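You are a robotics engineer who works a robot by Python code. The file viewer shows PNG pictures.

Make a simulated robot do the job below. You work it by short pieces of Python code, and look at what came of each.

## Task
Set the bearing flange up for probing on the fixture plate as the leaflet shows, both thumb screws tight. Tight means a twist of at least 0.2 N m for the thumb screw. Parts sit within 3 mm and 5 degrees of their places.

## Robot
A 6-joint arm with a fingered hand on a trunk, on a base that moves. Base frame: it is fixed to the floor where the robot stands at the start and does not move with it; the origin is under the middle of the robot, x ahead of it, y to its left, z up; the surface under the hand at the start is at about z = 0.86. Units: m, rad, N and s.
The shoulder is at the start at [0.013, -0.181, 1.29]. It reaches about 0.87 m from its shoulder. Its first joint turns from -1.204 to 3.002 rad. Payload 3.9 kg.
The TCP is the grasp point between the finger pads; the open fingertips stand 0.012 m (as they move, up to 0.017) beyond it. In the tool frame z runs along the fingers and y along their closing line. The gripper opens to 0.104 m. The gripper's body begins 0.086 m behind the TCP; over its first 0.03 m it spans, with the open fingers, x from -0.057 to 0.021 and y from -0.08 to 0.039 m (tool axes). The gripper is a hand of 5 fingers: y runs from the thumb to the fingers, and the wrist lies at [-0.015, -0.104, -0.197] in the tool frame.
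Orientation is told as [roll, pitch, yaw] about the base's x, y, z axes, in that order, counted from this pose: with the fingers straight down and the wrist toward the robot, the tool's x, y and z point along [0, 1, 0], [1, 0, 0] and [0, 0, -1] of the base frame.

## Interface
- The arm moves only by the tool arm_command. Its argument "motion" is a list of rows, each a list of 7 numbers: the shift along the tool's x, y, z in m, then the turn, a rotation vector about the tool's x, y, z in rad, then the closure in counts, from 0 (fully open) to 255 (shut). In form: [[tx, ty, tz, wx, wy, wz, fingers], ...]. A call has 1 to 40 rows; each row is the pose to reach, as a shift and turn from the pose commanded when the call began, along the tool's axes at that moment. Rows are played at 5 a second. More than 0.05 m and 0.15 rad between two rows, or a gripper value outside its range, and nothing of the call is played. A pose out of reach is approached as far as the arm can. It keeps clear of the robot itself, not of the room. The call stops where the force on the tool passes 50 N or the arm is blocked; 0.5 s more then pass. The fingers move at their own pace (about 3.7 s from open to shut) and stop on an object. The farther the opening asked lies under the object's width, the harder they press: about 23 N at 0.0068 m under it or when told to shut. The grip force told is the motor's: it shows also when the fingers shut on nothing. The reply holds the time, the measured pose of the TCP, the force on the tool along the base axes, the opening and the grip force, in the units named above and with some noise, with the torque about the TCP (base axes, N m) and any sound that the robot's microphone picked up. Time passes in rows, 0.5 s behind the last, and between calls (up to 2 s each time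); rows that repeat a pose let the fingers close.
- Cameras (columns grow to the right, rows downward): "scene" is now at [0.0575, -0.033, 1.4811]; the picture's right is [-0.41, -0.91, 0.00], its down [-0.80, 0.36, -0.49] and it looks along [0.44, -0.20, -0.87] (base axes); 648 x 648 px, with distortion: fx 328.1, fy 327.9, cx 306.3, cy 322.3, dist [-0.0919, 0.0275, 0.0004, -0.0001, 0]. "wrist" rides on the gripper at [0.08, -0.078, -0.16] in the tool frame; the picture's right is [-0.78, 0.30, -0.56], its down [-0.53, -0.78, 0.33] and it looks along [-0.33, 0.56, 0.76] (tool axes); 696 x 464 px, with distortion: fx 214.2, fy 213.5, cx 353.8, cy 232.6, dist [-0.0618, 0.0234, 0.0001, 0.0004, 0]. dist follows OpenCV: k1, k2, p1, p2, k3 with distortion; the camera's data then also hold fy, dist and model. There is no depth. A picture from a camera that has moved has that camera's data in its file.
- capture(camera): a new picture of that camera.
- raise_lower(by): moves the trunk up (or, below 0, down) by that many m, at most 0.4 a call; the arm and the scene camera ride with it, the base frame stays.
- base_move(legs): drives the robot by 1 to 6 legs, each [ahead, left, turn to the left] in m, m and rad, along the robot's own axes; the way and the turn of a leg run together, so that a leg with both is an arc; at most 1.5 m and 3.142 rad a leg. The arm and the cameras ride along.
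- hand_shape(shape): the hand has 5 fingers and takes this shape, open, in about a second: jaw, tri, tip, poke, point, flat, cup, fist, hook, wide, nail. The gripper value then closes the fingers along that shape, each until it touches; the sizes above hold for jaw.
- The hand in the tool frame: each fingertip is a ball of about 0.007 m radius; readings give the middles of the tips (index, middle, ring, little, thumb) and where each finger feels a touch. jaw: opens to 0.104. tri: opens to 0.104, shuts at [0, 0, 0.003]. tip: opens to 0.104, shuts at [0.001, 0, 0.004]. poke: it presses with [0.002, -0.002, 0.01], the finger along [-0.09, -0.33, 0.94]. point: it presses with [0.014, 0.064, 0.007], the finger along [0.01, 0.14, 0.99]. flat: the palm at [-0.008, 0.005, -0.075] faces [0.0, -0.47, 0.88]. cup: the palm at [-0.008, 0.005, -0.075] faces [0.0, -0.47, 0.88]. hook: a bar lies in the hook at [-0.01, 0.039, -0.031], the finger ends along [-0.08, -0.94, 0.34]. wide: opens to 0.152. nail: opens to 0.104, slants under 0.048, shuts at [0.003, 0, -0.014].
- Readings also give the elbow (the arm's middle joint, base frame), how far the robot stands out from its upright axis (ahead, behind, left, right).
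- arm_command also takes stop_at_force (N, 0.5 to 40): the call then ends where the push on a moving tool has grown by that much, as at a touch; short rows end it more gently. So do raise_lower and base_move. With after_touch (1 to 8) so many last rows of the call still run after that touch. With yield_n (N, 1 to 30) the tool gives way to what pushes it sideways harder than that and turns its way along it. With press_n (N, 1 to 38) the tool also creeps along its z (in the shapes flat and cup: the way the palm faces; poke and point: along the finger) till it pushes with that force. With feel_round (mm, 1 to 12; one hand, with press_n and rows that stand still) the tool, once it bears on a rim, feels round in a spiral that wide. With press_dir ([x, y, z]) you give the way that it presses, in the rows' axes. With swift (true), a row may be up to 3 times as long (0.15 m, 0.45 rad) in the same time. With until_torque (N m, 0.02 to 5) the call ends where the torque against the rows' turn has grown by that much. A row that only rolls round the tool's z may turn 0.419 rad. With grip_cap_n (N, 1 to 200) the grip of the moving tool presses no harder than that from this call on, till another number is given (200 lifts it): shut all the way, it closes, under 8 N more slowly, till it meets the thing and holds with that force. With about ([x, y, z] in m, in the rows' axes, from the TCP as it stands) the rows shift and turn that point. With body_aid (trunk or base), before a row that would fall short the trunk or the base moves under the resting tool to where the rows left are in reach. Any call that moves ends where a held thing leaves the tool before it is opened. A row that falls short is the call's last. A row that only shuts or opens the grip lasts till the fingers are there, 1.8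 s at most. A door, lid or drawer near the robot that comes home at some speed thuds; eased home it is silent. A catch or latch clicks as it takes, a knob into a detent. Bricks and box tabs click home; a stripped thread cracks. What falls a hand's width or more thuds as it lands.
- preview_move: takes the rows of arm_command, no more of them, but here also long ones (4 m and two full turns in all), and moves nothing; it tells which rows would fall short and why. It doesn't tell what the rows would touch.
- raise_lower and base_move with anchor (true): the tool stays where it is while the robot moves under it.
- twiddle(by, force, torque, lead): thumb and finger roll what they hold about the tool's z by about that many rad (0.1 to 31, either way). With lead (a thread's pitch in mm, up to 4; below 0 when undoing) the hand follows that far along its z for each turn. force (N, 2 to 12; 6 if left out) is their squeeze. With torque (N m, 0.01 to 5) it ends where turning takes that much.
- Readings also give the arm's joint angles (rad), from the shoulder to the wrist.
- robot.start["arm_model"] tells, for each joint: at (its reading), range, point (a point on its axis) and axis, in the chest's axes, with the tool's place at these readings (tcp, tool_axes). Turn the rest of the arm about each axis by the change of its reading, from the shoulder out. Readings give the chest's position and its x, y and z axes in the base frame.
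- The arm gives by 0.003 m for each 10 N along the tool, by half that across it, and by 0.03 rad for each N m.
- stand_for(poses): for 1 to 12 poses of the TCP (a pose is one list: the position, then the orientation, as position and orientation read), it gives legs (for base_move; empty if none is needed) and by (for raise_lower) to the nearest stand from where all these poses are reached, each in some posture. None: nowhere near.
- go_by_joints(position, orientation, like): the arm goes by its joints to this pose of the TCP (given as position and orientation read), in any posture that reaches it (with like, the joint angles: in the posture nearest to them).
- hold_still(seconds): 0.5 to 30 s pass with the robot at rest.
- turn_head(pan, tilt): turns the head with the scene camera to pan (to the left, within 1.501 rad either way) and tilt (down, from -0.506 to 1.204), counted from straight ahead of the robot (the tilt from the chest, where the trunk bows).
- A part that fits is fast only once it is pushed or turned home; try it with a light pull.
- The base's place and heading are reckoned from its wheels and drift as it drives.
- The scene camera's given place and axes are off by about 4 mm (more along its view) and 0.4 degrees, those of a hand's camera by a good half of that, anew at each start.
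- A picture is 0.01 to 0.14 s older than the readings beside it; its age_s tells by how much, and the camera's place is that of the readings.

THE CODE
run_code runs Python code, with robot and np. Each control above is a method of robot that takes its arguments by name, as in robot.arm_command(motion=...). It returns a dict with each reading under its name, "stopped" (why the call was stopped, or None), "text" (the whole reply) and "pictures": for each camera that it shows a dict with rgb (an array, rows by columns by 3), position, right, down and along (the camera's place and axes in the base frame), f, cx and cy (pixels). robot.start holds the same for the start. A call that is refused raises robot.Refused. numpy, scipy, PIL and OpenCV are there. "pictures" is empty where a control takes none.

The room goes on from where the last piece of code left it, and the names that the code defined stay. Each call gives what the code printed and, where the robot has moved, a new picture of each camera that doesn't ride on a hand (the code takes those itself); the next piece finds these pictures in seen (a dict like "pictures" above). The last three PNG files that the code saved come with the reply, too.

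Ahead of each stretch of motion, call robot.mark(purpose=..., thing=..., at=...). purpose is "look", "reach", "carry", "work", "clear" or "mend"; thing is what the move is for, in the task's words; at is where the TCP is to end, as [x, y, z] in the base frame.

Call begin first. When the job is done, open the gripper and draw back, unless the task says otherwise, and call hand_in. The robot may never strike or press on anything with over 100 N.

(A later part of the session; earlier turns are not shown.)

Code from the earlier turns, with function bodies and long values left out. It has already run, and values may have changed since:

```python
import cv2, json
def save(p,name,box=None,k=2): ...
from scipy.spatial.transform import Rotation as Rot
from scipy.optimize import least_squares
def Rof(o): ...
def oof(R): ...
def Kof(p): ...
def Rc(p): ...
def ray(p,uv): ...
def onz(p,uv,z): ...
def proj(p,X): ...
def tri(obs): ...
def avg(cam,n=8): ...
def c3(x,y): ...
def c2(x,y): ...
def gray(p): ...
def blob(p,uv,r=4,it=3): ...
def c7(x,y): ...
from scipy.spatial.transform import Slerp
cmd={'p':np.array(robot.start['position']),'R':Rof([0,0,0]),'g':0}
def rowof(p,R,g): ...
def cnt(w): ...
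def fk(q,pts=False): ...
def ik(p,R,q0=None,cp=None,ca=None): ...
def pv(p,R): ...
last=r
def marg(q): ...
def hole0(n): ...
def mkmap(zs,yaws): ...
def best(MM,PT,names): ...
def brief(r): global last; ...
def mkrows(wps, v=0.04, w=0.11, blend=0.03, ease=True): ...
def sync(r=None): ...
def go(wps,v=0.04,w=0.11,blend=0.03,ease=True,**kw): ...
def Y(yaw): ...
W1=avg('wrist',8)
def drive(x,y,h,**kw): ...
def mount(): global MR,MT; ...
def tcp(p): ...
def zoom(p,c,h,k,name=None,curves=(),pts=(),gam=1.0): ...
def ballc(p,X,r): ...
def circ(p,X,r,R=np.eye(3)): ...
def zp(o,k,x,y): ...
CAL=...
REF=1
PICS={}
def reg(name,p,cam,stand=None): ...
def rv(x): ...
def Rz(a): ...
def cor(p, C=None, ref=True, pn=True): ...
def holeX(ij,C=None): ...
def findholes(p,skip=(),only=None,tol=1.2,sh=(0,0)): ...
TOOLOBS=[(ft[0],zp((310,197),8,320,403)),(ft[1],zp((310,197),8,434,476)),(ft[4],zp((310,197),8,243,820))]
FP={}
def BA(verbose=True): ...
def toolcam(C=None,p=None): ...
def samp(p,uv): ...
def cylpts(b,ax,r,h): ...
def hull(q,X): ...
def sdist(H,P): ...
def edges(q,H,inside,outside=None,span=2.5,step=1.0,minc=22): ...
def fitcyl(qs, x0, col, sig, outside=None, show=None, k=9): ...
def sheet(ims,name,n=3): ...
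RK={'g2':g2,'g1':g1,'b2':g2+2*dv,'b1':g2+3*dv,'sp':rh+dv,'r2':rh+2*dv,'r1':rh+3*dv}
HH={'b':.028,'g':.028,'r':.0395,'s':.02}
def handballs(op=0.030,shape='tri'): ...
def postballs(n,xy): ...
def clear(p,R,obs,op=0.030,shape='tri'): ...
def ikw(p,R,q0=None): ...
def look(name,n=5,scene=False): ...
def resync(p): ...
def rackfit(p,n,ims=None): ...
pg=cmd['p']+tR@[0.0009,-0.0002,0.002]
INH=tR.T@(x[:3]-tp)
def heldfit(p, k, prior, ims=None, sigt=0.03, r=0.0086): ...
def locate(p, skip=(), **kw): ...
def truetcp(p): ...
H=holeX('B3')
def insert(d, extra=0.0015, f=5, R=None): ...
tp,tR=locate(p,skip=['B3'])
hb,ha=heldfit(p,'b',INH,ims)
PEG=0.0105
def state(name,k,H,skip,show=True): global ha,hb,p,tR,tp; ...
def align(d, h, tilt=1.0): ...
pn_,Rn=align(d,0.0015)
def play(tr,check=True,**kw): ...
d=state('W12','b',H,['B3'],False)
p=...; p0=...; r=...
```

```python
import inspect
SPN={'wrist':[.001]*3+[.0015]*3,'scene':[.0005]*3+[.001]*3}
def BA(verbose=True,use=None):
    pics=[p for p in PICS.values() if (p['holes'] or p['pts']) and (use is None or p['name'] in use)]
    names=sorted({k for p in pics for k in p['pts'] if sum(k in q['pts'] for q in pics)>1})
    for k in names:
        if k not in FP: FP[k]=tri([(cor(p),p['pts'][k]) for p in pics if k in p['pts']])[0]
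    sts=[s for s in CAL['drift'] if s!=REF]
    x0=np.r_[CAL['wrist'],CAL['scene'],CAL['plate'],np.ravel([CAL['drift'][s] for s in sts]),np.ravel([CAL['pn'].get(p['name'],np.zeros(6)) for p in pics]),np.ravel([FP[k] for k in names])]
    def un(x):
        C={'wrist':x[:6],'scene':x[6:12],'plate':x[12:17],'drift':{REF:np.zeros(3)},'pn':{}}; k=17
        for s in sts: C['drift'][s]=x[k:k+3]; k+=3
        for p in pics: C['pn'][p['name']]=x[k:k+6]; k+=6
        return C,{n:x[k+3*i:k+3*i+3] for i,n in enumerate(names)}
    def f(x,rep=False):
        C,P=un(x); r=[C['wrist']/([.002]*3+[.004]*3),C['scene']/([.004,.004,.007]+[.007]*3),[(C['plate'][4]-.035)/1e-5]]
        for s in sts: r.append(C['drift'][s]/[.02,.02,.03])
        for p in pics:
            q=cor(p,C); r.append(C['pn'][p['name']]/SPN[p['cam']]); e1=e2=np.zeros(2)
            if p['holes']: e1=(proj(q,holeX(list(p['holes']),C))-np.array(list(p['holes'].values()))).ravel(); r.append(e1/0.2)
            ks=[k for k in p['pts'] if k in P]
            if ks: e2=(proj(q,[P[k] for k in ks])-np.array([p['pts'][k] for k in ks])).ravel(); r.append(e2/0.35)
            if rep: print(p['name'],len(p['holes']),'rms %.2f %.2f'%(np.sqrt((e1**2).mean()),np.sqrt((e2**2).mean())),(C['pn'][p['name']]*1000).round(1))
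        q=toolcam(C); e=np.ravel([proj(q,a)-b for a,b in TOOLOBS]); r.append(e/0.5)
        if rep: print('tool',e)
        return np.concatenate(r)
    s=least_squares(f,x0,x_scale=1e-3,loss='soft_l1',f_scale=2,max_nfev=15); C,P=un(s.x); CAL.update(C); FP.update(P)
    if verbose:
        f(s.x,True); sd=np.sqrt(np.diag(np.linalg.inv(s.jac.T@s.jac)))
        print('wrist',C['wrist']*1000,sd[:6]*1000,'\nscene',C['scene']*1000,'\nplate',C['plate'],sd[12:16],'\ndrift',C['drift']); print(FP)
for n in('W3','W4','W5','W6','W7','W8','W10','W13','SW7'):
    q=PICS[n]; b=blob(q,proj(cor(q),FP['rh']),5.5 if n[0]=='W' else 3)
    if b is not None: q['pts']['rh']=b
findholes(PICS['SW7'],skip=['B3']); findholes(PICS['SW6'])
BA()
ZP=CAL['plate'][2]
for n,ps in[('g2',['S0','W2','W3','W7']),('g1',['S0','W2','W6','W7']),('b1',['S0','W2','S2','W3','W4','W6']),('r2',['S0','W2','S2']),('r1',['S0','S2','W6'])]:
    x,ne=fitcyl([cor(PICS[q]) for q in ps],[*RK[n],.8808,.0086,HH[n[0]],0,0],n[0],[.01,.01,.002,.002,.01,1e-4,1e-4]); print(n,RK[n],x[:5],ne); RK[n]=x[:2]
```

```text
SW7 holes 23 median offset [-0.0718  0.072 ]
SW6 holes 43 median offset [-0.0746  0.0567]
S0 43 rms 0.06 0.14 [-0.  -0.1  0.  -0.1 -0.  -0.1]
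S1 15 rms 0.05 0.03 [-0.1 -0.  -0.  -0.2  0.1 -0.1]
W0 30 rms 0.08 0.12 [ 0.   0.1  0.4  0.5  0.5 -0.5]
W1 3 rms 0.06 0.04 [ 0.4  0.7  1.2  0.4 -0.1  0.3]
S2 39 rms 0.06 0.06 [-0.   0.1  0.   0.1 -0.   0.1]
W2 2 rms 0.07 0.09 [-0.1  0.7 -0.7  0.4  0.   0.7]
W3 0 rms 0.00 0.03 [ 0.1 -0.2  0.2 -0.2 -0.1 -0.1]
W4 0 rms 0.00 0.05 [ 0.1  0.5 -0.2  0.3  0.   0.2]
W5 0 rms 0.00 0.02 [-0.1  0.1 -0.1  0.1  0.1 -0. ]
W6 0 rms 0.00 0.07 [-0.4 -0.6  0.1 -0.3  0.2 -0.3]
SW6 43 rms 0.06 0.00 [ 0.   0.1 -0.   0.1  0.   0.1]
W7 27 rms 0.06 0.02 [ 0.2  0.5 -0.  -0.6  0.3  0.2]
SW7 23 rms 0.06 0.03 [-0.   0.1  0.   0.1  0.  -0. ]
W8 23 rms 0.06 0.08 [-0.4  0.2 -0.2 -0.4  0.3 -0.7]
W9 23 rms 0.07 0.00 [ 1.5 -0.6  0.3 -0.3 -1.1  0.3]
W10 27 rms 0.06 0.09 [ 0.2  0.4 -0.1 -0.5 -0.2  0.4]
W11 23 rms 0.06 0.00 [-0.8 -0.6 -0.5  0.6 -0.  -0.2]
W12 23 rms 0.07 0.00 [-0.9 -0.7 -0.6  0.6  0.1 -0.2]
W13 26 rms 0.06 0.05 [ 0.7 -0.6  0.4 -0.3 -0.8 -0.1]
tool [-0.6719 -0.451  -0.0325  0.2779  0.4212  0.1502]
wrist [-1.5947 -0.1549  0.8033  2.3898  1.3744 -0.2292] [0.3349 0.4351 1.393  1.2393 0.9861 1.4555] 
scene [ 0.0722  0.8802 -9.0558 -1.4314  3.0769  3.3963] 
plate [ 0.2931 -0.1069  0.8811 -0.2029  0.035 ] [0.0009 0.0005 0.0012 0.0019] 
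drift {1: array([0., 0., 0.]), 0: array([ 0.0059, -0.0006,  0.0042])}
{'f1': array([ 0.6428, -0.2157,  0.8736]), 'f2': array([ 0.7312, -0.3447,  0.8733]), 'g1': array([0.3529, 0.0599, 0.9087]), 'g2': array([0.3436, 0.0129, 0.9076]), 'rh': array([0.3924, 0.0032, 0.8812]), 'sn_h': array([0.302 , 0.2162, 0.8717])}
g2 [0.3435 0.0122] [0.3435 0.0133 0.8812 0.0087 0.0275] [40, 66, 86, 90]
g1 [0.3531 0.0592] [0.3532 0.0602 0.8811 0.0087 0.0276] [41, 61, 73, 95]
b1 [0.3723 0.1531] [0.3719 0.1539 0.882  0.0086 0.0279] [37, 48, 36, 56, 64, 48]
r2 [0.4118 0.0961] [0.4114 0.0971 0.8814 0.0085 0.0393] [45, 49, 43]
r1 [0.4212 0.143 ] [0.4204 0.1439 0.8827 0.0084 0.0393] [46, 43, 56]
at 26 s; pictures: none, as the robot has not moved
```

```python
cmd['p']=cmd['p']+[.0005,.0008,-.001]; RK['sp']=RK['sp']+[-.0002,.001]
def settle(tr,n=1): return tr+[tr[-1]]*n
def hover(n,Rg,via,name,gz=0.0045,up=0.026,op=0.031):
    global p,tp,tR,pg
    pg=np.r_[RK[n],ZP+HH[n[0]]-gz]-Rg[:,1]*0.0015-np.r_[Rg[:2,2],0]*0.0035
    robot.mark(purpose='reach',thing=NAME[n[0]],at=list(pg))
    play(settle(mkrows(via+[(pg+[0,0,0.062],Rg,cnt(op)),(pg+[0,0,up],None,None)],v=0.035)))
    p=look(name,4); x=rackfit(p,n); tp,tR=tcp(p)
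    tg=np.r_[x[:2],pg[2]]-Rg[:,1]*0.0015-np.r_[Rg[:2,2],0]*0.0035; print('to go',(tg-tp)*1000)
    zoom(p,(345,280),(70,70),6,'b.png',gam=.8); return tg-tp
NAME={'b':'blue locating post','g':'green rest post','r':'red heel post','s':'datum sphere'}
Rg=Y(0.8); dl=hover('b1',Rg,[([0.315,-0.15,0.975],Y(0.5),None),([0.34,0.08,0.978],Y(0.75),None)],'W14')
```

```text
time: 29.1 | position: [0.3711, 0.1542, 0.9294] | orientation: [-0.004, 0.003, 0.797] | wrist_force: [0.0, -1.2, 0.3] | moment: [-0.02, 0.04, 0.02] | grip_width: 0.0325 | grip_force: 0.0 | joint angles: [0.719, -0.126, 0.0, 1.253, 0.209, -1.395, -0.504] | joints allow a turn about the tool's z of: [0.524, -0.873]
W14 tcp [0.3708 0.1551 0.9285] [-0.0033  0.0046  0.7988] cmd [0.3708 0.1528 0.9306] [0.  0.  0.8]
b1 [0.3723 0.1551 0.8811 0.0085 0.0283] d [0.3883 1.2414] [59]
to go [  0.4056  -1.0719 -23.916 ]
b.png origin 275 210 k 6
at 29 s; pictures: scene, b.png
```

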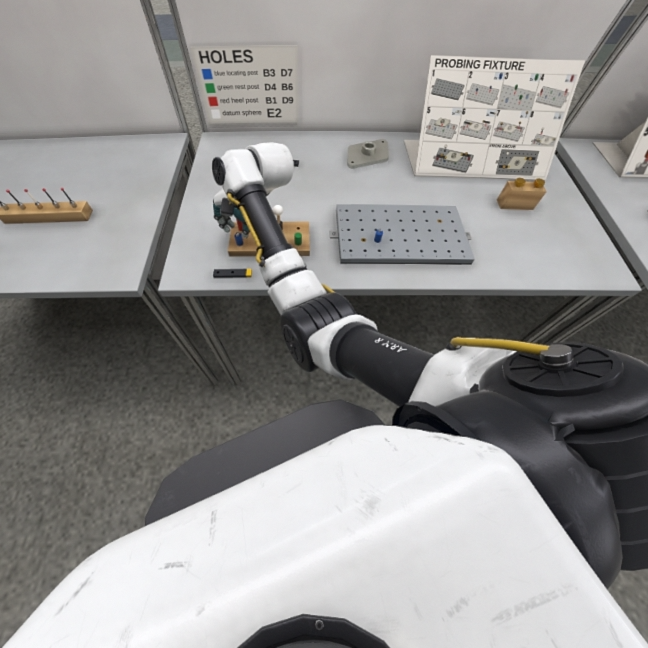

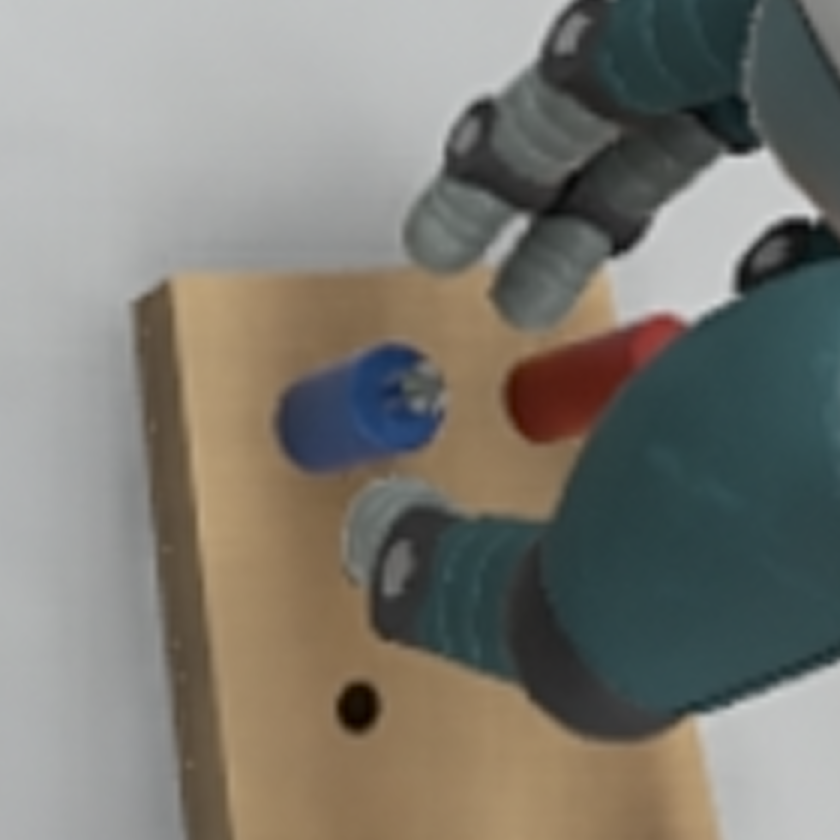

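```python
def grab(n,dl,name,cap=11):
    global p,tp,tR,INH
    tg=(pg+cmd['p']+dl)/2; R=cmd['R']
    r=play(mkrows([(tg,None,None)],v=0.009)+[(tg,R,255),(tg,R,255)],grip_cap_n=cap); print(r['fingertips'])
    p=look(name,3); x=rackfit(p,n); tp,tR=tcp(p); INH=tR.T@(x[:3]-tp); print('INH',INH*1000)
    return 0.007<r['grip_width']<0.02
def pull():
    p0=cmd['p'].copy(); return [(p0+[0,0,dz],cmd['R'],255) for dz in (0.003,0.007,0.012,0.019,0.03)]
def chain(tr,wps,**kw):
    sv=dict(cmd); cmd['p'],cmd['R'],cmd['g']=tr[-1]
    try: return tr+mkrows(wps,**kw)
    finally: cmd.update(sv)
def carry(k,h,Rp,via,name,skip):
    global H,d
    H=holeX(h); robot.mark(purpose='carry',thing=NAME[k],at=list(H-Rp@INH))
    pa=H+[0,0,PEG+0.005]-Rp@INH; p0=cmd['p'].copy()
    tr=chain(pull(),[(p0+[0,0,0.068],None,None)]+via+[(pa+[0,0,0.05],Rp,None),(pa+[0,0,.012],None,None)],v=0.035)
    tr+=[(pa+[0,0,z],Rp,255) for z in(.007,.003,0)]
    r=play(tr); print(r['fingertips']); d=state(name,k,H,skip+[h])
if grab('b1',dl,'W15'):
    carry('b','D7',Y(0.1),[([0.335,0.05,0.98],Y(0.7),None)],'W16',['B3'])
```

```text
time: 32.2 | position: [0.3726, 0.1535, 0.9036] | orientation: [-0.005, 0.001, 0.797] | wrist_force: [0.8, 1.0, -0.3] | mean force: [0.61, 1.06, -0.21] | moment: [0.05, -0.01, -0.03] | grip_width: 0.0113 | grip_force: 7.9 | touch: [[0.0058, 0.0068, 0.0057], [-0.006, 0.008, 0.0037], -, -, [-0.0009, -0.009, 0.0015]] | joint angles: [0.7, -0.119, 0.0, 1.201, 0.22, -1.325, -0.524] | joints allow a turn about the tool's z of: [0.524, -0.698]
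[[0.009, 0.0088, 0.0036], [-0.0085, 0.0118, 0.003], [-0.0251, -0.008, -0.0618], [-0.0363, -0.008, -0.0673], [-0.0006, -0.0146, 0.0021]]
W15 tcp [0.3722 0.1529 0.9035] [-0.0035  0.0022  0.7987] cmd [0.371  0.1523 0.9056] [0.  0.  0.8]
b1 [0.3714 0.1514 0.8811 0.009  0.028 ] d [-0.4518 -2.4963] [34]
INH [-0.3719 -1.5611 22.4377]
time: 38.6 | position: [0.3555, -0.3322, 0.9209] | orientation: [-0.005, -0.007, 0.092] | wrist_force: [0.3, 0.2, 0.4] | moment: [0.01, -0.05, -0.02] | grip_width: 0.0107 | grip_force: 8.3 | touch: [[0.0055, 0.0064, 0.0035], [-0.0057, 0.0061, 0.004], -, -, [-0.0002, -0.0089, 0.0022]] | joint angles: [0.428, 0.831, 0.0, 1.22, 0.84, -1.089, -0.152] | joints allow a turn about the tool's z of: [1.92, -0.524]
[[0.009, 0.0088, 0.0036], [-0.0089, 0.0111, 0.0039], [-0.0252, -0.005, -0.0649], [-0.0367, -0.0049, -0.0702], [-0.0006, -0.0146, 0.0021]]
W16 tcp [ 0.3556 -0.3328  0.9203] [-0.006  -0.0041  0.0924] cmd [ 0.3552 -0.3332  0.919 ] [0.  0.  0.1]
W16 holes 36 median offset [ 0.9413 -0.172 ]
pn [ 0.0905  0.0594 -0.1076  2.2199  2.9864  0.6789] err 0.11 0.3
held: base [-0.605  -1.2535 22.2389] axis [-0.009   0.0005 -1.    ] 48
TCP true [ 0.3552 -0.3324  0.9198] err vs cmd [0.0763 0.8503 0.7585] 
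TIP rel hole [0.442  0.6399 5.9581] axis [-0.0004 -0.0055  1.    ]
at 39 s; pictures: scene, a.png
```

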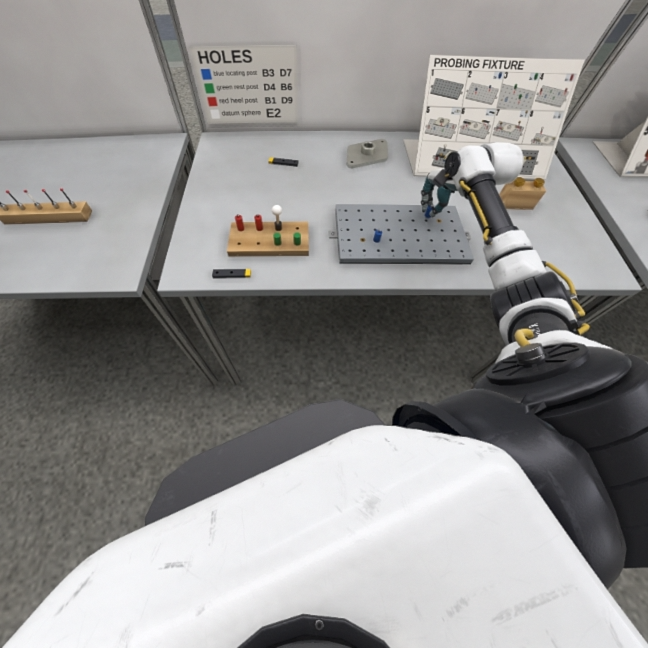

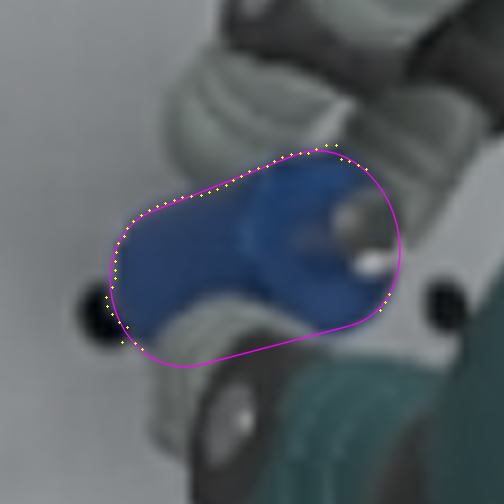

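```python
def insert(d,f=3,extra=0.0015,tilt=0.0,gain=1.0):
    p0,R=align(d*[gain,gain,1],d[2],tilt); tot=d[2]+PEG+extra
    zs=list(np.arange(0.002,d[2]+0.003,0.0016)); zs+=list(np.linspace(zs[-1],tot,5)[1:])
    r=play([(p0-[0,0,z],R,255) for z in zs],stop_at_force=f); return r
r=insert(d); d=state('W17','b',H,['B3','D7'])
```

```text
time: 40.7 | position: [0.3552, -0.3343, 0.9038] | orientation: [-0.003, -0.006, 0.093] | wrist_force: [0.6, 0.6, 2.6] | moment: [0.0, 0.04, 0.01] | grip_width: 0.0111 | grip_force: 8.8 | touch: [[0.0065, 0.005, 0.0039], [-0.0057, 0.0071, 0.0039], -, -, [-0.0002, -0.0097, 0.0025]] | joint angles: [0.426, 0.81, 0.0, 1.176, 0.836, -1.054, -0.183] | joints allow a turn about the tool's z of: [1.745, -0.524]
W17 tcp [ 0.3534 -0.3324  0.9023] [-0.0041 -0.0035  0.0926] cmd [ 0.3547 -0.3338  0.9011] [0.  0.  0.1]
W17 holes 35 median offset [-2.1065  0.3155]
pn [ 1.3984 -1.4689  0.5701  1.463   1.7553  0.6254] err 0.1 0.28
held: base [-0.3371 -1.1741 22.2557] axis [-0.0185  0.0043 -1.    ] 50
TCP true [ 0.3545 -0.3336  0.9026] err vs cmd [-0.197   0.2435  1.5551] 
TIP rel hole [ -0.2542  -0.2025 -11.2209] axis [ 0.0039 -0.0157  0.9999]
at 41 s; pictures: scene, a.png
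```

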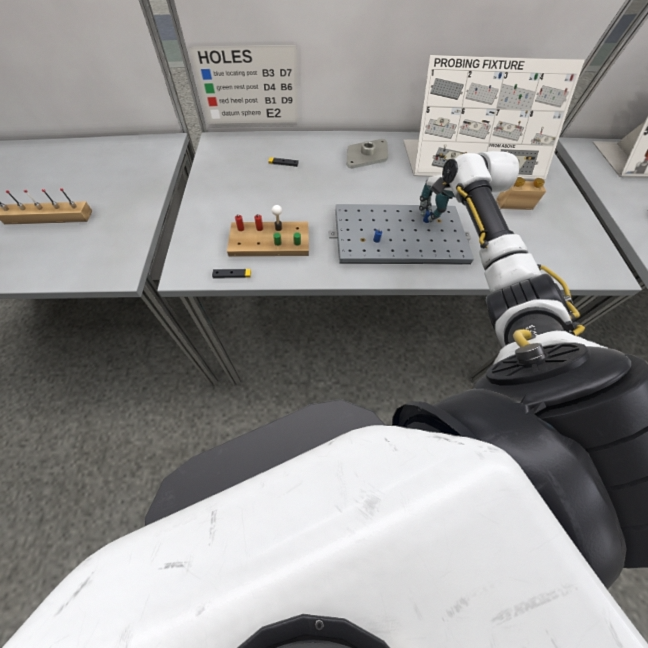

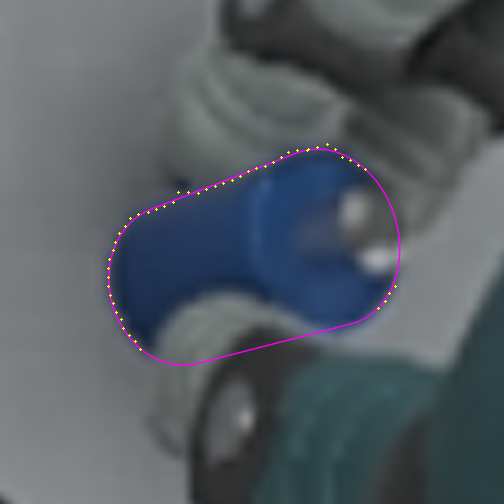

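```python
def rackscene(name,ns):
    s=reg(name,avg('scene',6),'scene'); findholes(s,skip=list(PLACED)); locate_s(s); out={}
    for n in ns:
        f=lambda q:fitcyl([cor(q)],[*RK0[n],ZP,.0085,HH[n[0]],0,0],n[0],[.01,.01,1e-4,.001,.0005,1e-4,1e-4])[0][:2]
        out[n]=f(s)-f(PICS['SW7']); print(n,'moved',out[n]*1000)
    return out
def locate_s(s):
    def f(n):
        C=dict(CAL); C['pn']={s['name']:n}
        return np.r_[(proj(cor(s,C),holeX(list(s['holes'])))-np.array(list(s['holes'].values()))).ravel()/0.2,n/SPN['scene']]
    CAL['pn'][s['name']]=least_squares(f,np.zeros(6),x_scale=1e-3,loss='soft_l1').x
RK0={k:v.copy() for k,v in RK.items()}; PLACED=['B3','D7']
mv=rackscene('S3',['g2','g1','r1','r2'])
def release(thing,op=0.031,up=0.03):
    robot.mark(purpose='clear',thing=thing,at=list(cmd['p']+[0,0,up]))
    p0=cmd['p'].copy(); g=cnt(op)
    return play([(p0+[0,0,.0007],cmd['R'],g)]+[(p0+[0,0,z],cmd['R'],g) for z in(0.004,.014,up)])
release(NAME['b']); RK['g2']=RK0['g2']+mv['g2']
Rg=Y(0.25); dl=hover('g2',Rg,[(cmd['p']+[0,0.01,0.04],None,None)],'W18')
```

```text
S3 holes 37 median offset [ 0.0466 -0.0109]
g2 moved [ 0.1083 -0.0499]
g1 moved [0.039  0.0326]
r1 moved [ 0.1015 -0.0015]
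r2 moved [0.162  0.0175]
time: 42.7 | position: [0.353, -0.3342, 0.9329] | orientation: [-0.004, 0.001, 0.093] | wrist_force: [-0.1, 0.2, 1.3] | moment: [0.03, -0.01, 0.03] | grip_width: 0.03 | grip_force: 0.0 | joint angles: [0.433, 0.85, 0.0, 1.241, 0.852, -1.122, -0.14] | joints allow a turn about the tool's z of: [1.92, -0.524]
time: 45.9 | position: [0.3415, 0.0154, 0.9304] | orientation: [-0.004, 0.0, 0.245] | wrist_force: [0.1, -0.3, 0.8] | moment: [-0.02, -0.01, 0.01] | grip_width: 0.03 | grip_force: 0.0 | joint angles: [0.473, 0.051, 0.0, 1.625, 0.063, -1.44, -0.024] | joints allow a turn about the tool's z of: [2.269, -1.745]
W18 tcp [0.3421 0.0149 0.93  ] [-0.0043  0.0018  0.2462] cmd [0.3421 0.0128 0.9306] [0.   0.   0.25]
g2 [0.3446 0.0144 0.8811 0.0086 0.0281] d [1.0661 1.2099] [78]
to go [  1.1247  -0.8444 -25.4144]
b.png origin 275 210 k 6
at 46 s; pictures: scene, b.png
```

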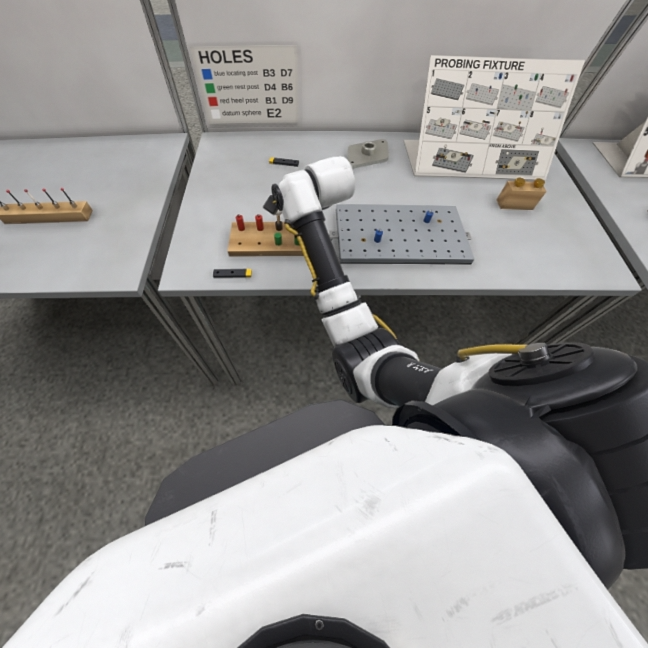

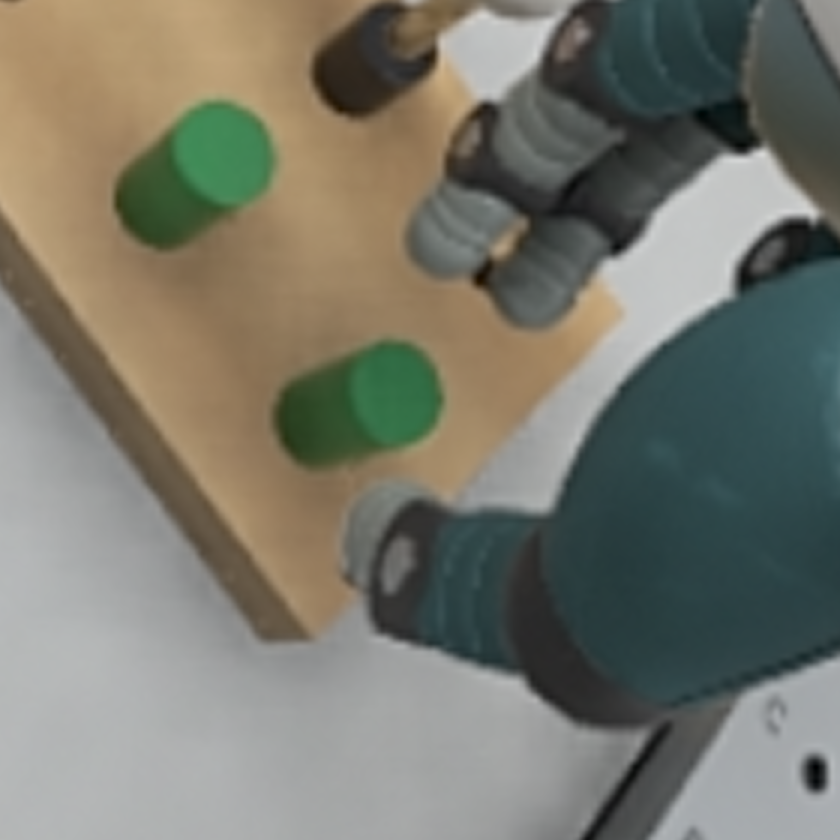

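```python
pg=pg*0.4+0.6*(cmd['p']+dl)
if grab('g2',dl,'W19'):
    carry('g','D4',Y(0.2),[],'W20',PLACED)
```

```text
time: 48.9 | position: [0.3429, 0.0139, 0.9055] | orientation: [-0.004, 0.0, 0.245] | wrist_force: [1.1, 0.7, 0.4] | mean force: [0.17, 0.11, 0.14] | moment: [0.0, -0.04, 0.02] | grip_width: 0.0096 | grip_force: 9.2 | touch: [[0.0051, 0.0082, 0.0037], [-0.0058, 0.0086, 0.004], -, -, [-0.0009, -0.0066, 0.0026]] | joint angles: [0.449, 0.052, 0.0, 1.574, 0.065, -1.363, -0.028] | joints allow a turn about the tool's z of: [2.094, -1.745]
[[0.009, 0.0109, 0.0037], [-0.0085, 0.0128, 0.0039], [-0.0251, -0.0067, -0.0616], [-0.0366, -0.0076, -0.068], [0.0001, -0.0134, 0.003]]
W19 tcp [0.342  0.0133 0.9034] [-0.002   0.0009  0.2456] cmd [0.343  0.0122 0.9051] [0.   0.   0.25]
g2 [0.342  0.013  0.8811 0.0086 0.0285] d [-1.5636 -0.2287] [65]
INH [-0.2991 -0.0343 22.3005]
time: 53.2 | position: [0.3737, -0.2315, 0.9192] | orientation: [-0.004, -0.002, 0.198] | wrist_force: [-0.1, -0.4, 0.6] | moment: [-0.02, -0.03, 0.01] | grip_width: 0.0092 | grip_force: 11.2 | touch: [[0.0044, 0.0083, 0.0036], [-0.0071, 0.0089, 0.0038], -, -, [-0.0007, -0.0066, 0.0031]] | joint angles: [0.475, 0.644, 0.0, 1.34, 0.667, -1.201, -0.131] | joints allow a turn about the tool's z of: [1.92, -0.873]
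[[0.0072, 0.0109, 0.0038], [-0.0085, 0.0128, 0.0039], [-0.0251, -0.0047, -0.0654], [-0.0366, -0.0049, -0.0708], [0.0001, -0.0123, 0.0034]]
W20 tcp [ 0.3734 -0.2296  0.92  ] [-0.0026 -0.0011  0.1994] cmd [ 0.3748 -0.2306  0.9189] [0.  0.  0.2]
W20 holes 32 median offset [-0.8463 -0.6944]
pn [ 0.2803 -1.2321 -0.8101 -0.8079  0.3168  0.0058] err 0.11 0.26
held: base [-0.2462 -0.7779 22.0679] axis [-0.0328  0.0511 -1.    ] 56
TCP true [ 0.3736 -0.2309  0.9192] err vs cmd [-1.1366 -0.3267  0.3265] 
TIP rel hole [-2.4264 -0.293   5.5774] axis [ 0.0552 -0.0189  0.9983]
at 53 s; pictures: scene, a.png
```

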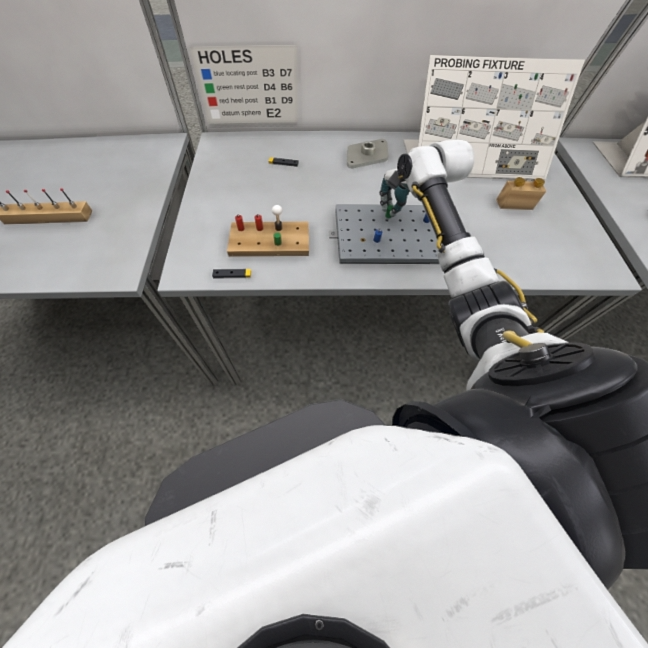

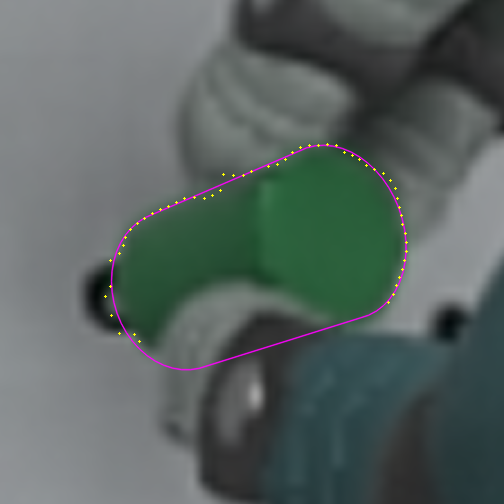

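```python
ims=[]
for n in('W19','W20'):
    heldfit(PICS[n],'g',INH,ims,sigt=0.06)
ims+=[zoom(PICS[n],(345,272),28,9,gam=.7) for n in('W19','W20')]
sheet(ims,'a.png',2)
```

```text
held: base [-0.1089 -0.0676 22.2403] axis [-0.021   0.0121 -1.    ] 59
held: base [-0.2462 -0.7779 22.0679] axis [-0.0328  0.0511 -1.    ] 56
at 53 s; pictures: a.png
```

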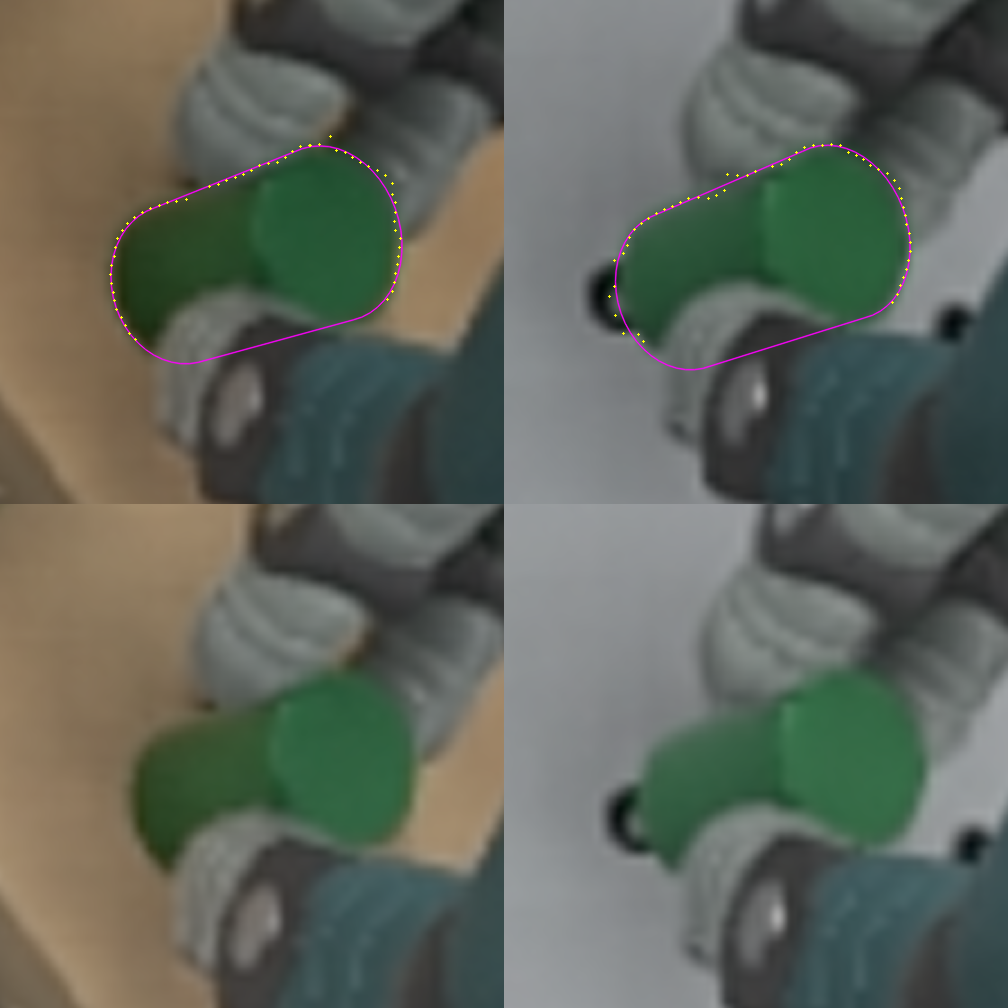

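```python
r=insert(d,tilt=0.7,gain=0.9); d=state('W21','g',H,PLACED+['D4'])
```

```text
time: 54.7 | position: [0.3752, -0.232, 0.9155] | orientation: [-0.023, -0.036, 0.194] | wrist_force: [0.5, -0.3, 0.6] | moment: [0.02, 0.0, 0.02] | grip_width: 0.0093 | grip_force: 11.3 | touch: [[0.005, 0.0085, 0.0045], [-0.0071, 0.0085, 0.0033], -, -, [-0.0012, -0.0066, 0.0027]] | joint angles: [0.443, 0.642, 0.0, 1.363, 0.646, -1.152, -0.117] | joints allow a turn about the tool's z of: [2.094, -0.873] | stopped in row 5: the force on the tool changed by as much as was asked; the commanded pose now lies on the row's line, as far along as the tool got
W21 tcp [ 0.3752 -0.2311  0.9162] [-0.025 -0.033  0.194] cmd [ 0.3757 -0.2299  0.9155] [-0.0206 -0.0352  0.2004]
W21 holes 32 median offset [ 0.4839 -0.8144]
pn [-0.5033 -0.0721 -0.6585 -0.5338  0.3926 -0.4371] err 0.11 0.27
held: base [-0.2851 -1.1254 22.0721] axis [-0.0375  0.0647 -1.    ] 58
TCP true [ 0.3746 -0.2313  0.9156] err vs cmd [-1.0748 -1.3833  0.0513] 
TIP rel hole [-0.7671 -1.2383  1.8921] axis [ 0.0338 -0.0057  0.9994]
at 55 s; pictures: scene, a.png
```

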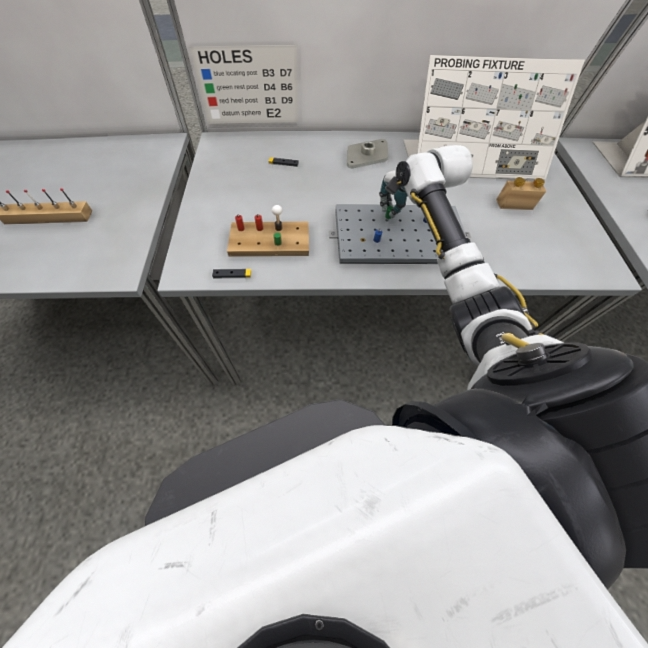

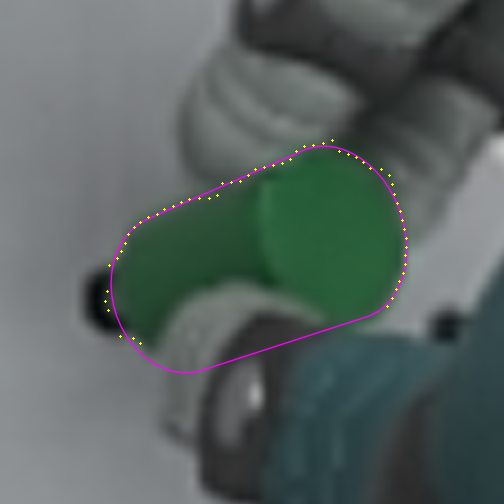

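```python
PEG=0.012
def nudge(d,up=0.0007,gain=1.0):
    q=cmd['p']+[-d[0]*gain,-d[1]*gain,up]; return play([(q,cmd['R'],cmd['g'])])
nudge(d); d=state('W22','g',H,PLACED+['D4'])
if np.hypot(*d[:2])<0.0007:
    d[2]=max(d[2],0); r=insert(d,gain=.7); d=state('W23','g',H,PLACED+['D4'])
```

```text
time: 55.4 | position: [0.3753, -0.2305, 0.9163] | orientation: [-0.026, -0.034, 0.194] | wrist_force: [-0.3, -0.8, -1.2] | moment: [-0.02, 0.04, -0.03] | grip_width: 0.0093 | grip_force: 10.9 | touch: [[0.0059, 0.0084, 0.0044], [-0.0069, 0.0086, 0.003], -, -, [-0.0014, -0.0068, 0.0025]] | joint angles: [0.447, 0.639, 0.0, 1.363, 0.641, -1.155, -0.117] | joints allow a turn about the tool's z of: [2.094, -0.873]
W22 tcp [ 0.3754 -0.231   0.9162] [-0.026  -0.0311  0.1938] cmd [ 0.3765 -0.2287  0.9162] [-0.0206 -0.0352  0.2004]
W22 holes 31 median offset [0.9923 0.8126]
pn [ 0.0281  1.1057 -0.2145  0.5656 -0.6181 -0.3683] err 0.09 0.28
held: base [-0.5691 -0.9281 22.0947] axis [-0.0233  0.0538 -1.    ] 58
TCP true [ 0.3755 -0.2299  0.9161] err vs cmd [-1.0246 -1.2102 -0.1492] 
TIP rel hole [ 0.3865 -0.2126  0.8797] axis [0.0211 0.0065 0.9998]
time: 56.5 | position: [0.374, -0.2285, 0.9153] | orientation: [-0.026, -0.034, 0.194] | wrist_force: [-0.2, 0.2, 0.1] | moment: [0.04, 0.01, -0.02] | grip_width: 0.0095 | grip_force: 11.3 | touch: [[0.0049, 0.0086, 0.0042], [-0.0056, 0.0086, 0.0039], -, -, [-0.0003, -0.0074, 0.0035]] | joint angles: [0.443, 0.637, 0.0, 1.367, 0.639, -1.154, -0.113] | joints allow a turn about the tool's z of: [2.094, -0.873] | stopped in row 3: the force on the tool changed by as much as was asked; the commanded pose now lies on the row's line, as far along as the tool got
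W23 tcp [ 0.3751 -0.2287  0.9152] [-0.0249 -0.0343  0.1937] cmd [ 0.3763 -0.2286  0.915 ] [-0.0206 -0.0352  0.2004]
W23 holes 31 median offset [-0.3267 -0.3845]
pn [ 0.1354 -0.1994  0.1743 -0.9011  1.3242  0.0256] err 0.08 0.3
held: base [-0.8251 -0.8225 22.1102] axis [-0.013   0.0455 -1.    ] 55
TCP true [ 0.375  -0.229   0.9153] err vs cmd [-1.273  -0.4289  0.3381] 
TIP rel hole [0.2822 0.3356 0.1426] axis [0.01   0.0147 0.9998]
at 57 s; pictures: scene, a.png
```

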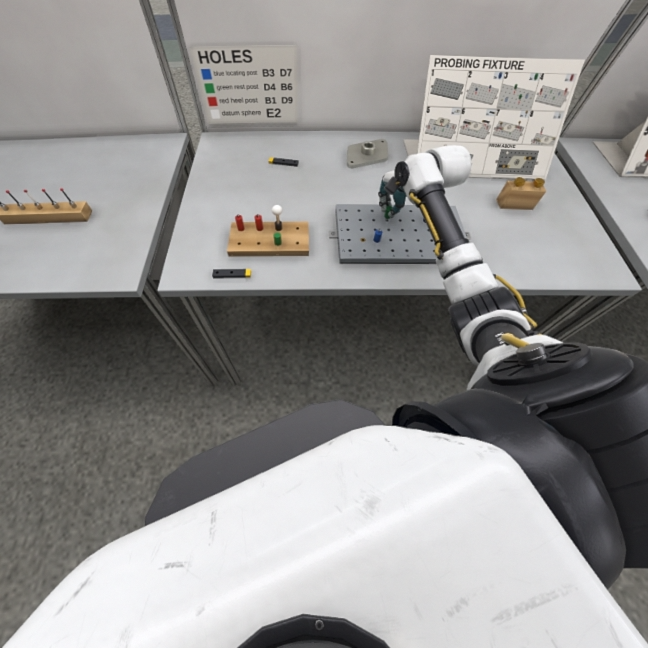

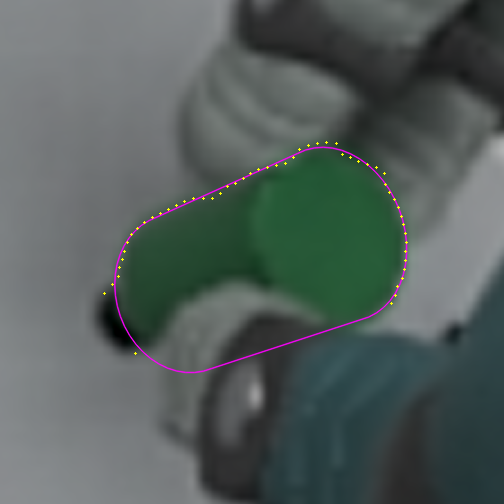

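```python
p2=look('W24',12,True); CAL['pn']['W24']=CAL['pn']['W23']; q=cor(p2); s=PICS['SW24']; findholes(s,skip=PLACED+['D4']); locate_s(s); qs=cor(s)
tipX=tp+tR@(hb-PEG*ha); c=proj(q,H); cs=proj(qs,H)
body=cylpts(tp+tR@hb,tR@ha,.0086,.028); cl=lambda h:np.r_[h,h[:1]]
sheet([zoom(p2,c,14,20,gam=.6),zoom(p2,c,14,20,None,[circ(q,H,.0035),circ(q,tipX,.003),cl(hull(q,body))],gam=.6),
       zoom(s,cs,14,20,gam=.6),zoom(s,cs,14,20,None,[circ(qs,H,.0035),circ(qs,tipX,.003),cl(hull(qs,body))],gam=.6)],'a.png',2)
q1=cor(W1); X=holeX('D1'); zoom(W1,proj(q1,X),22,14,'b.png',[circ(q1,X,r_) for r_ in(.003,.0035,.004)],gam=.45);
```

```text
W24 tcp [ 0.3751 -0.2287  0.9152] [-0.0249 -0.0343  0.1937] cmd [ 0.3763 -0.2286  0.915 ] [-0.0206 -0.0352  0.2004]
SW24 holes 24 median offset [ 0.0783 -0.002 ]
b.png origin 10 415 k 14
at 57 s; pictures: a.png, b.png
```

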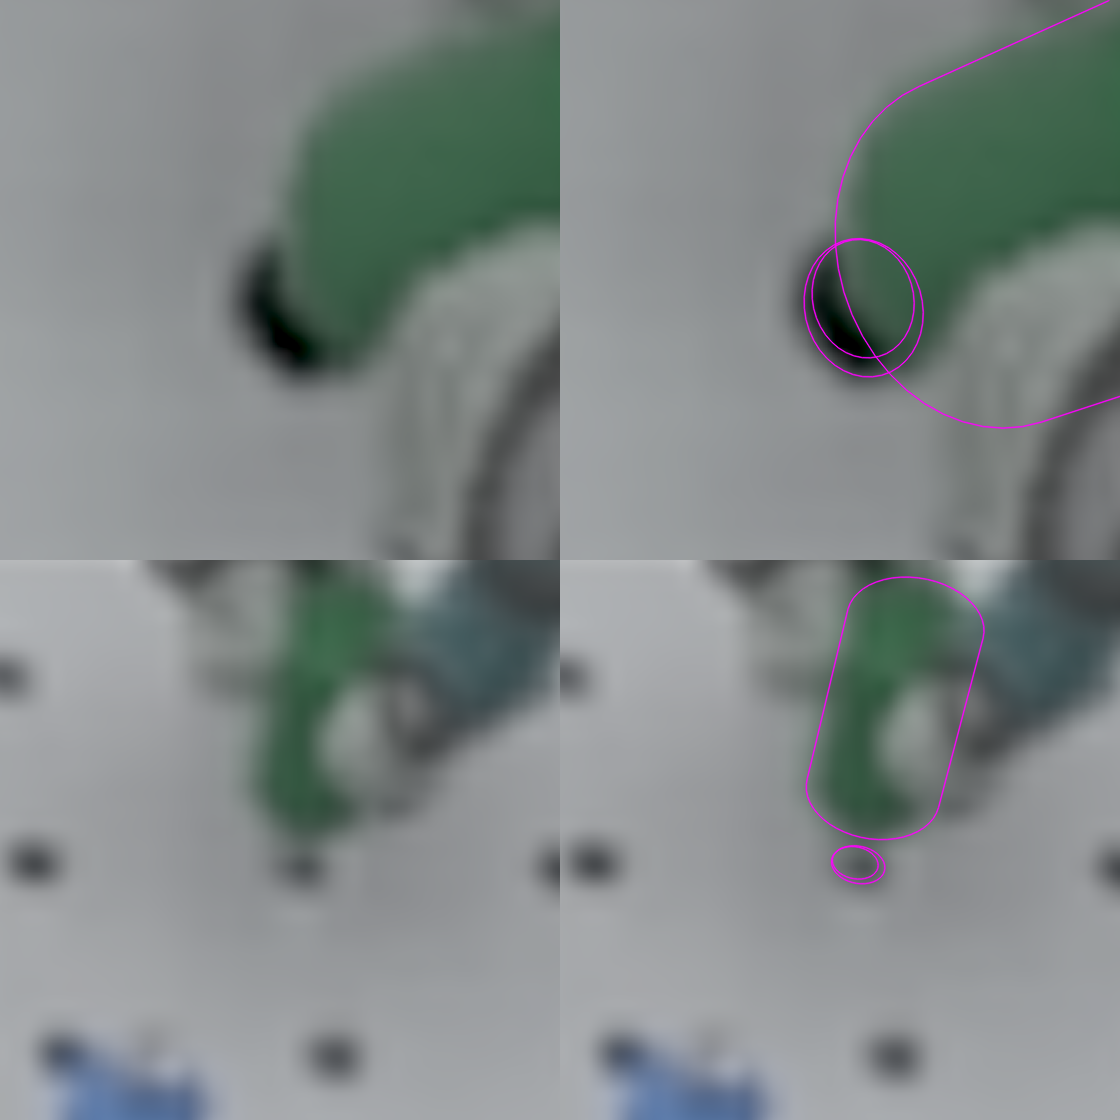

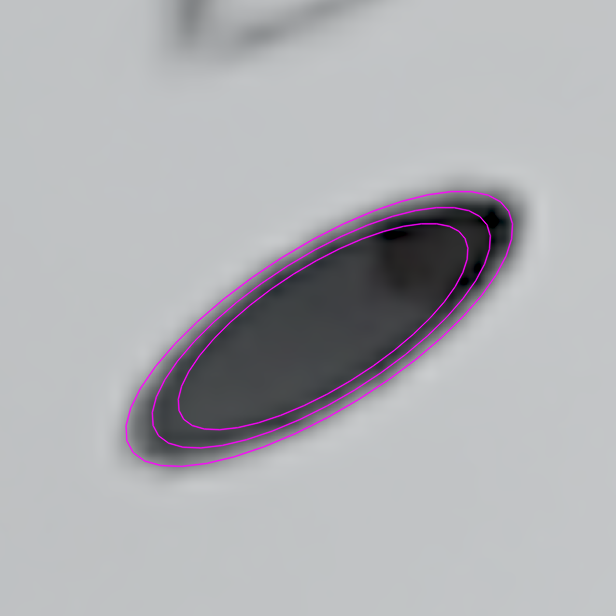

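```python
ims=[]
for n,h in[('W7','B3'),('W10','B3'),('W16','D7'),('W20','D4'),('W21','D4'),('W22','D4'),('W24','D4'),('W8','B3'),('W9','B3')]:
    q=cor(PICS[n]); X=holeX(h); im=zoom(PICS[n],proj(q,X)+[3,0],10,20,None,[circ(q,X,.0038)],gam=.6); cv2.putText(im,n,(5,25),0,.8,(255,255,0),2); ims.append(im)
sheet(ims,'a.png',3)
```

```text
at 57 s; pictures: a.png
```

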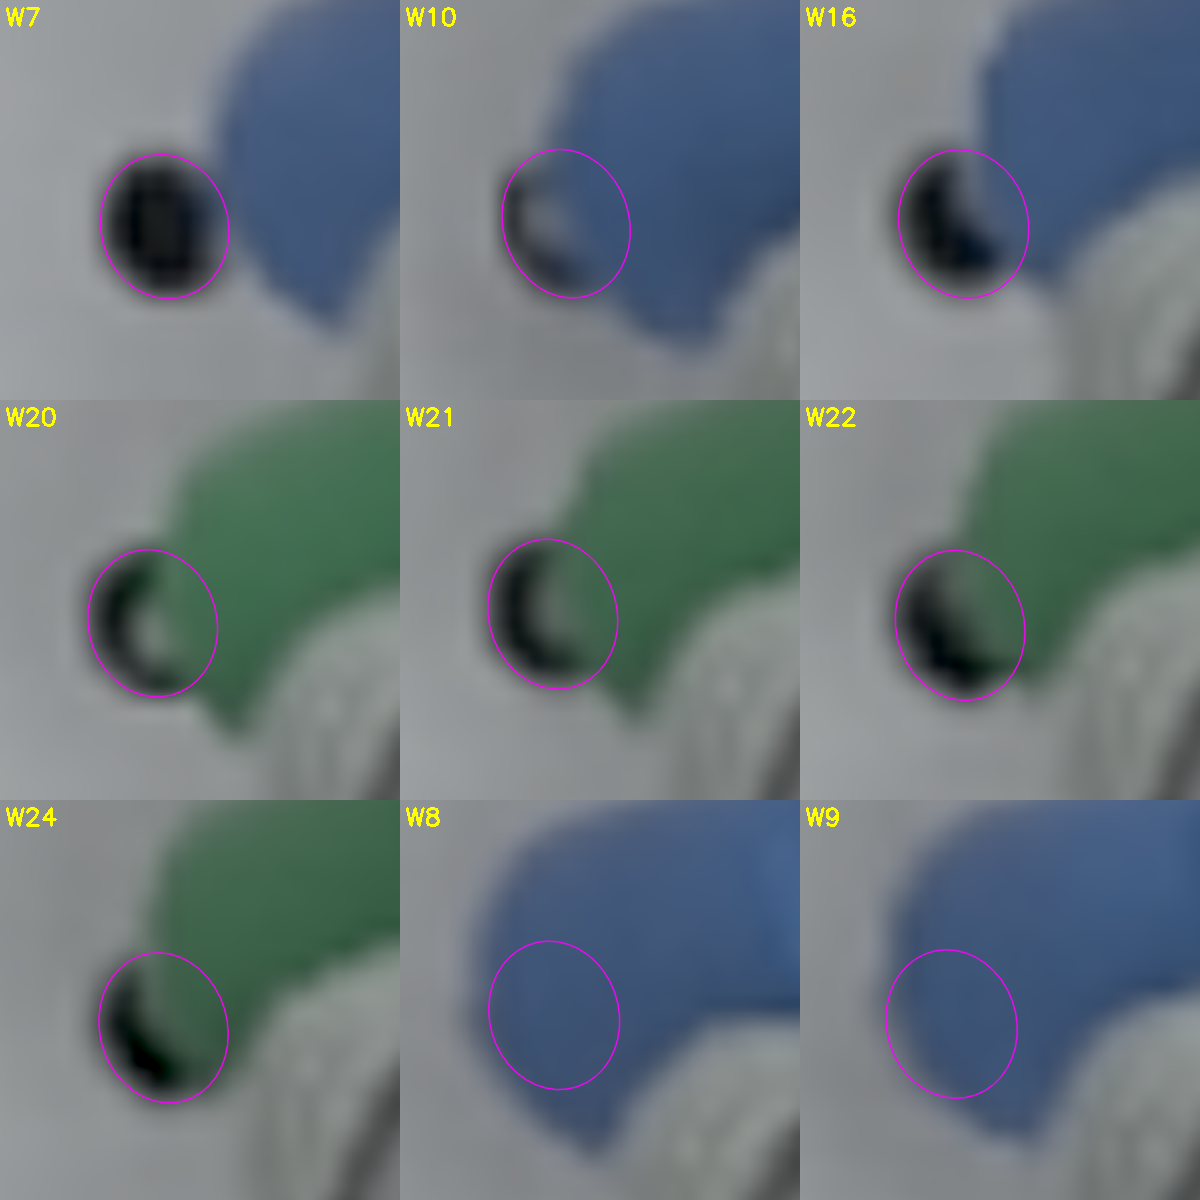

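```python
q=cmd['p']+[-0.0006,-0.0005,0]
r=play([(q,cmd['R'],255)]*7,press_n=3,press_dir=list(map(float,cmd['R'].T@[0,0,-1])))
d=state('W25','g',H,PLACED+['D4'])
```

```text
time: 58.3 | position: [0.3736, -0.229, 0.9154] | orientation: [-0.027, -0.036, 0.194] | wrist_force: [0.3, 0.3, 1.7] | mean force: [0.26, 0.19, 3.07] | moment: [0.04, -0.03, -0.02] | grip_width: 0.0096 | grip_force: 10.9 | touch: [[0.0047, 0.008, 0.0046], [-0.0064, 0.0098, 0.0042], -, -, [-0.0007, -0.0074, 0.0031]] | joint angles: [0.435, 0.642, 0.0, 1.372, 0.644, -1.15, -0.112] | joints allow a turn about the tool's z of: [2.094, -0.873]
W25 tcp [ 0.3722 -0.2295  0.9143] [-0.0267 -0.0335  0.1936] cmd [ 0.3757 -0.2291  0.9154] [-0.0206 -0.0352  0.2004]
W25 holes 31 median offset [-1.1491  1.0097]
pn [ 0.9678 -0.3751  0.7449  0.847  -0.5912  0.4452] err 0.09 0.25
held: base [-0.28   -0.9835 22.0005] axis [-0.0394  0.056  -1.    ] 59
TCP true [ 0.3733 -0.2297  0.915 ] err vs cmd [-2.3908 -0.606  -0.3509] 
TIP rel hole [-1.8341  0.4455 -0.0364] axis [ 0.0238 -0.009   0.9997]
at 58 s; pictures: scene, a.png
```

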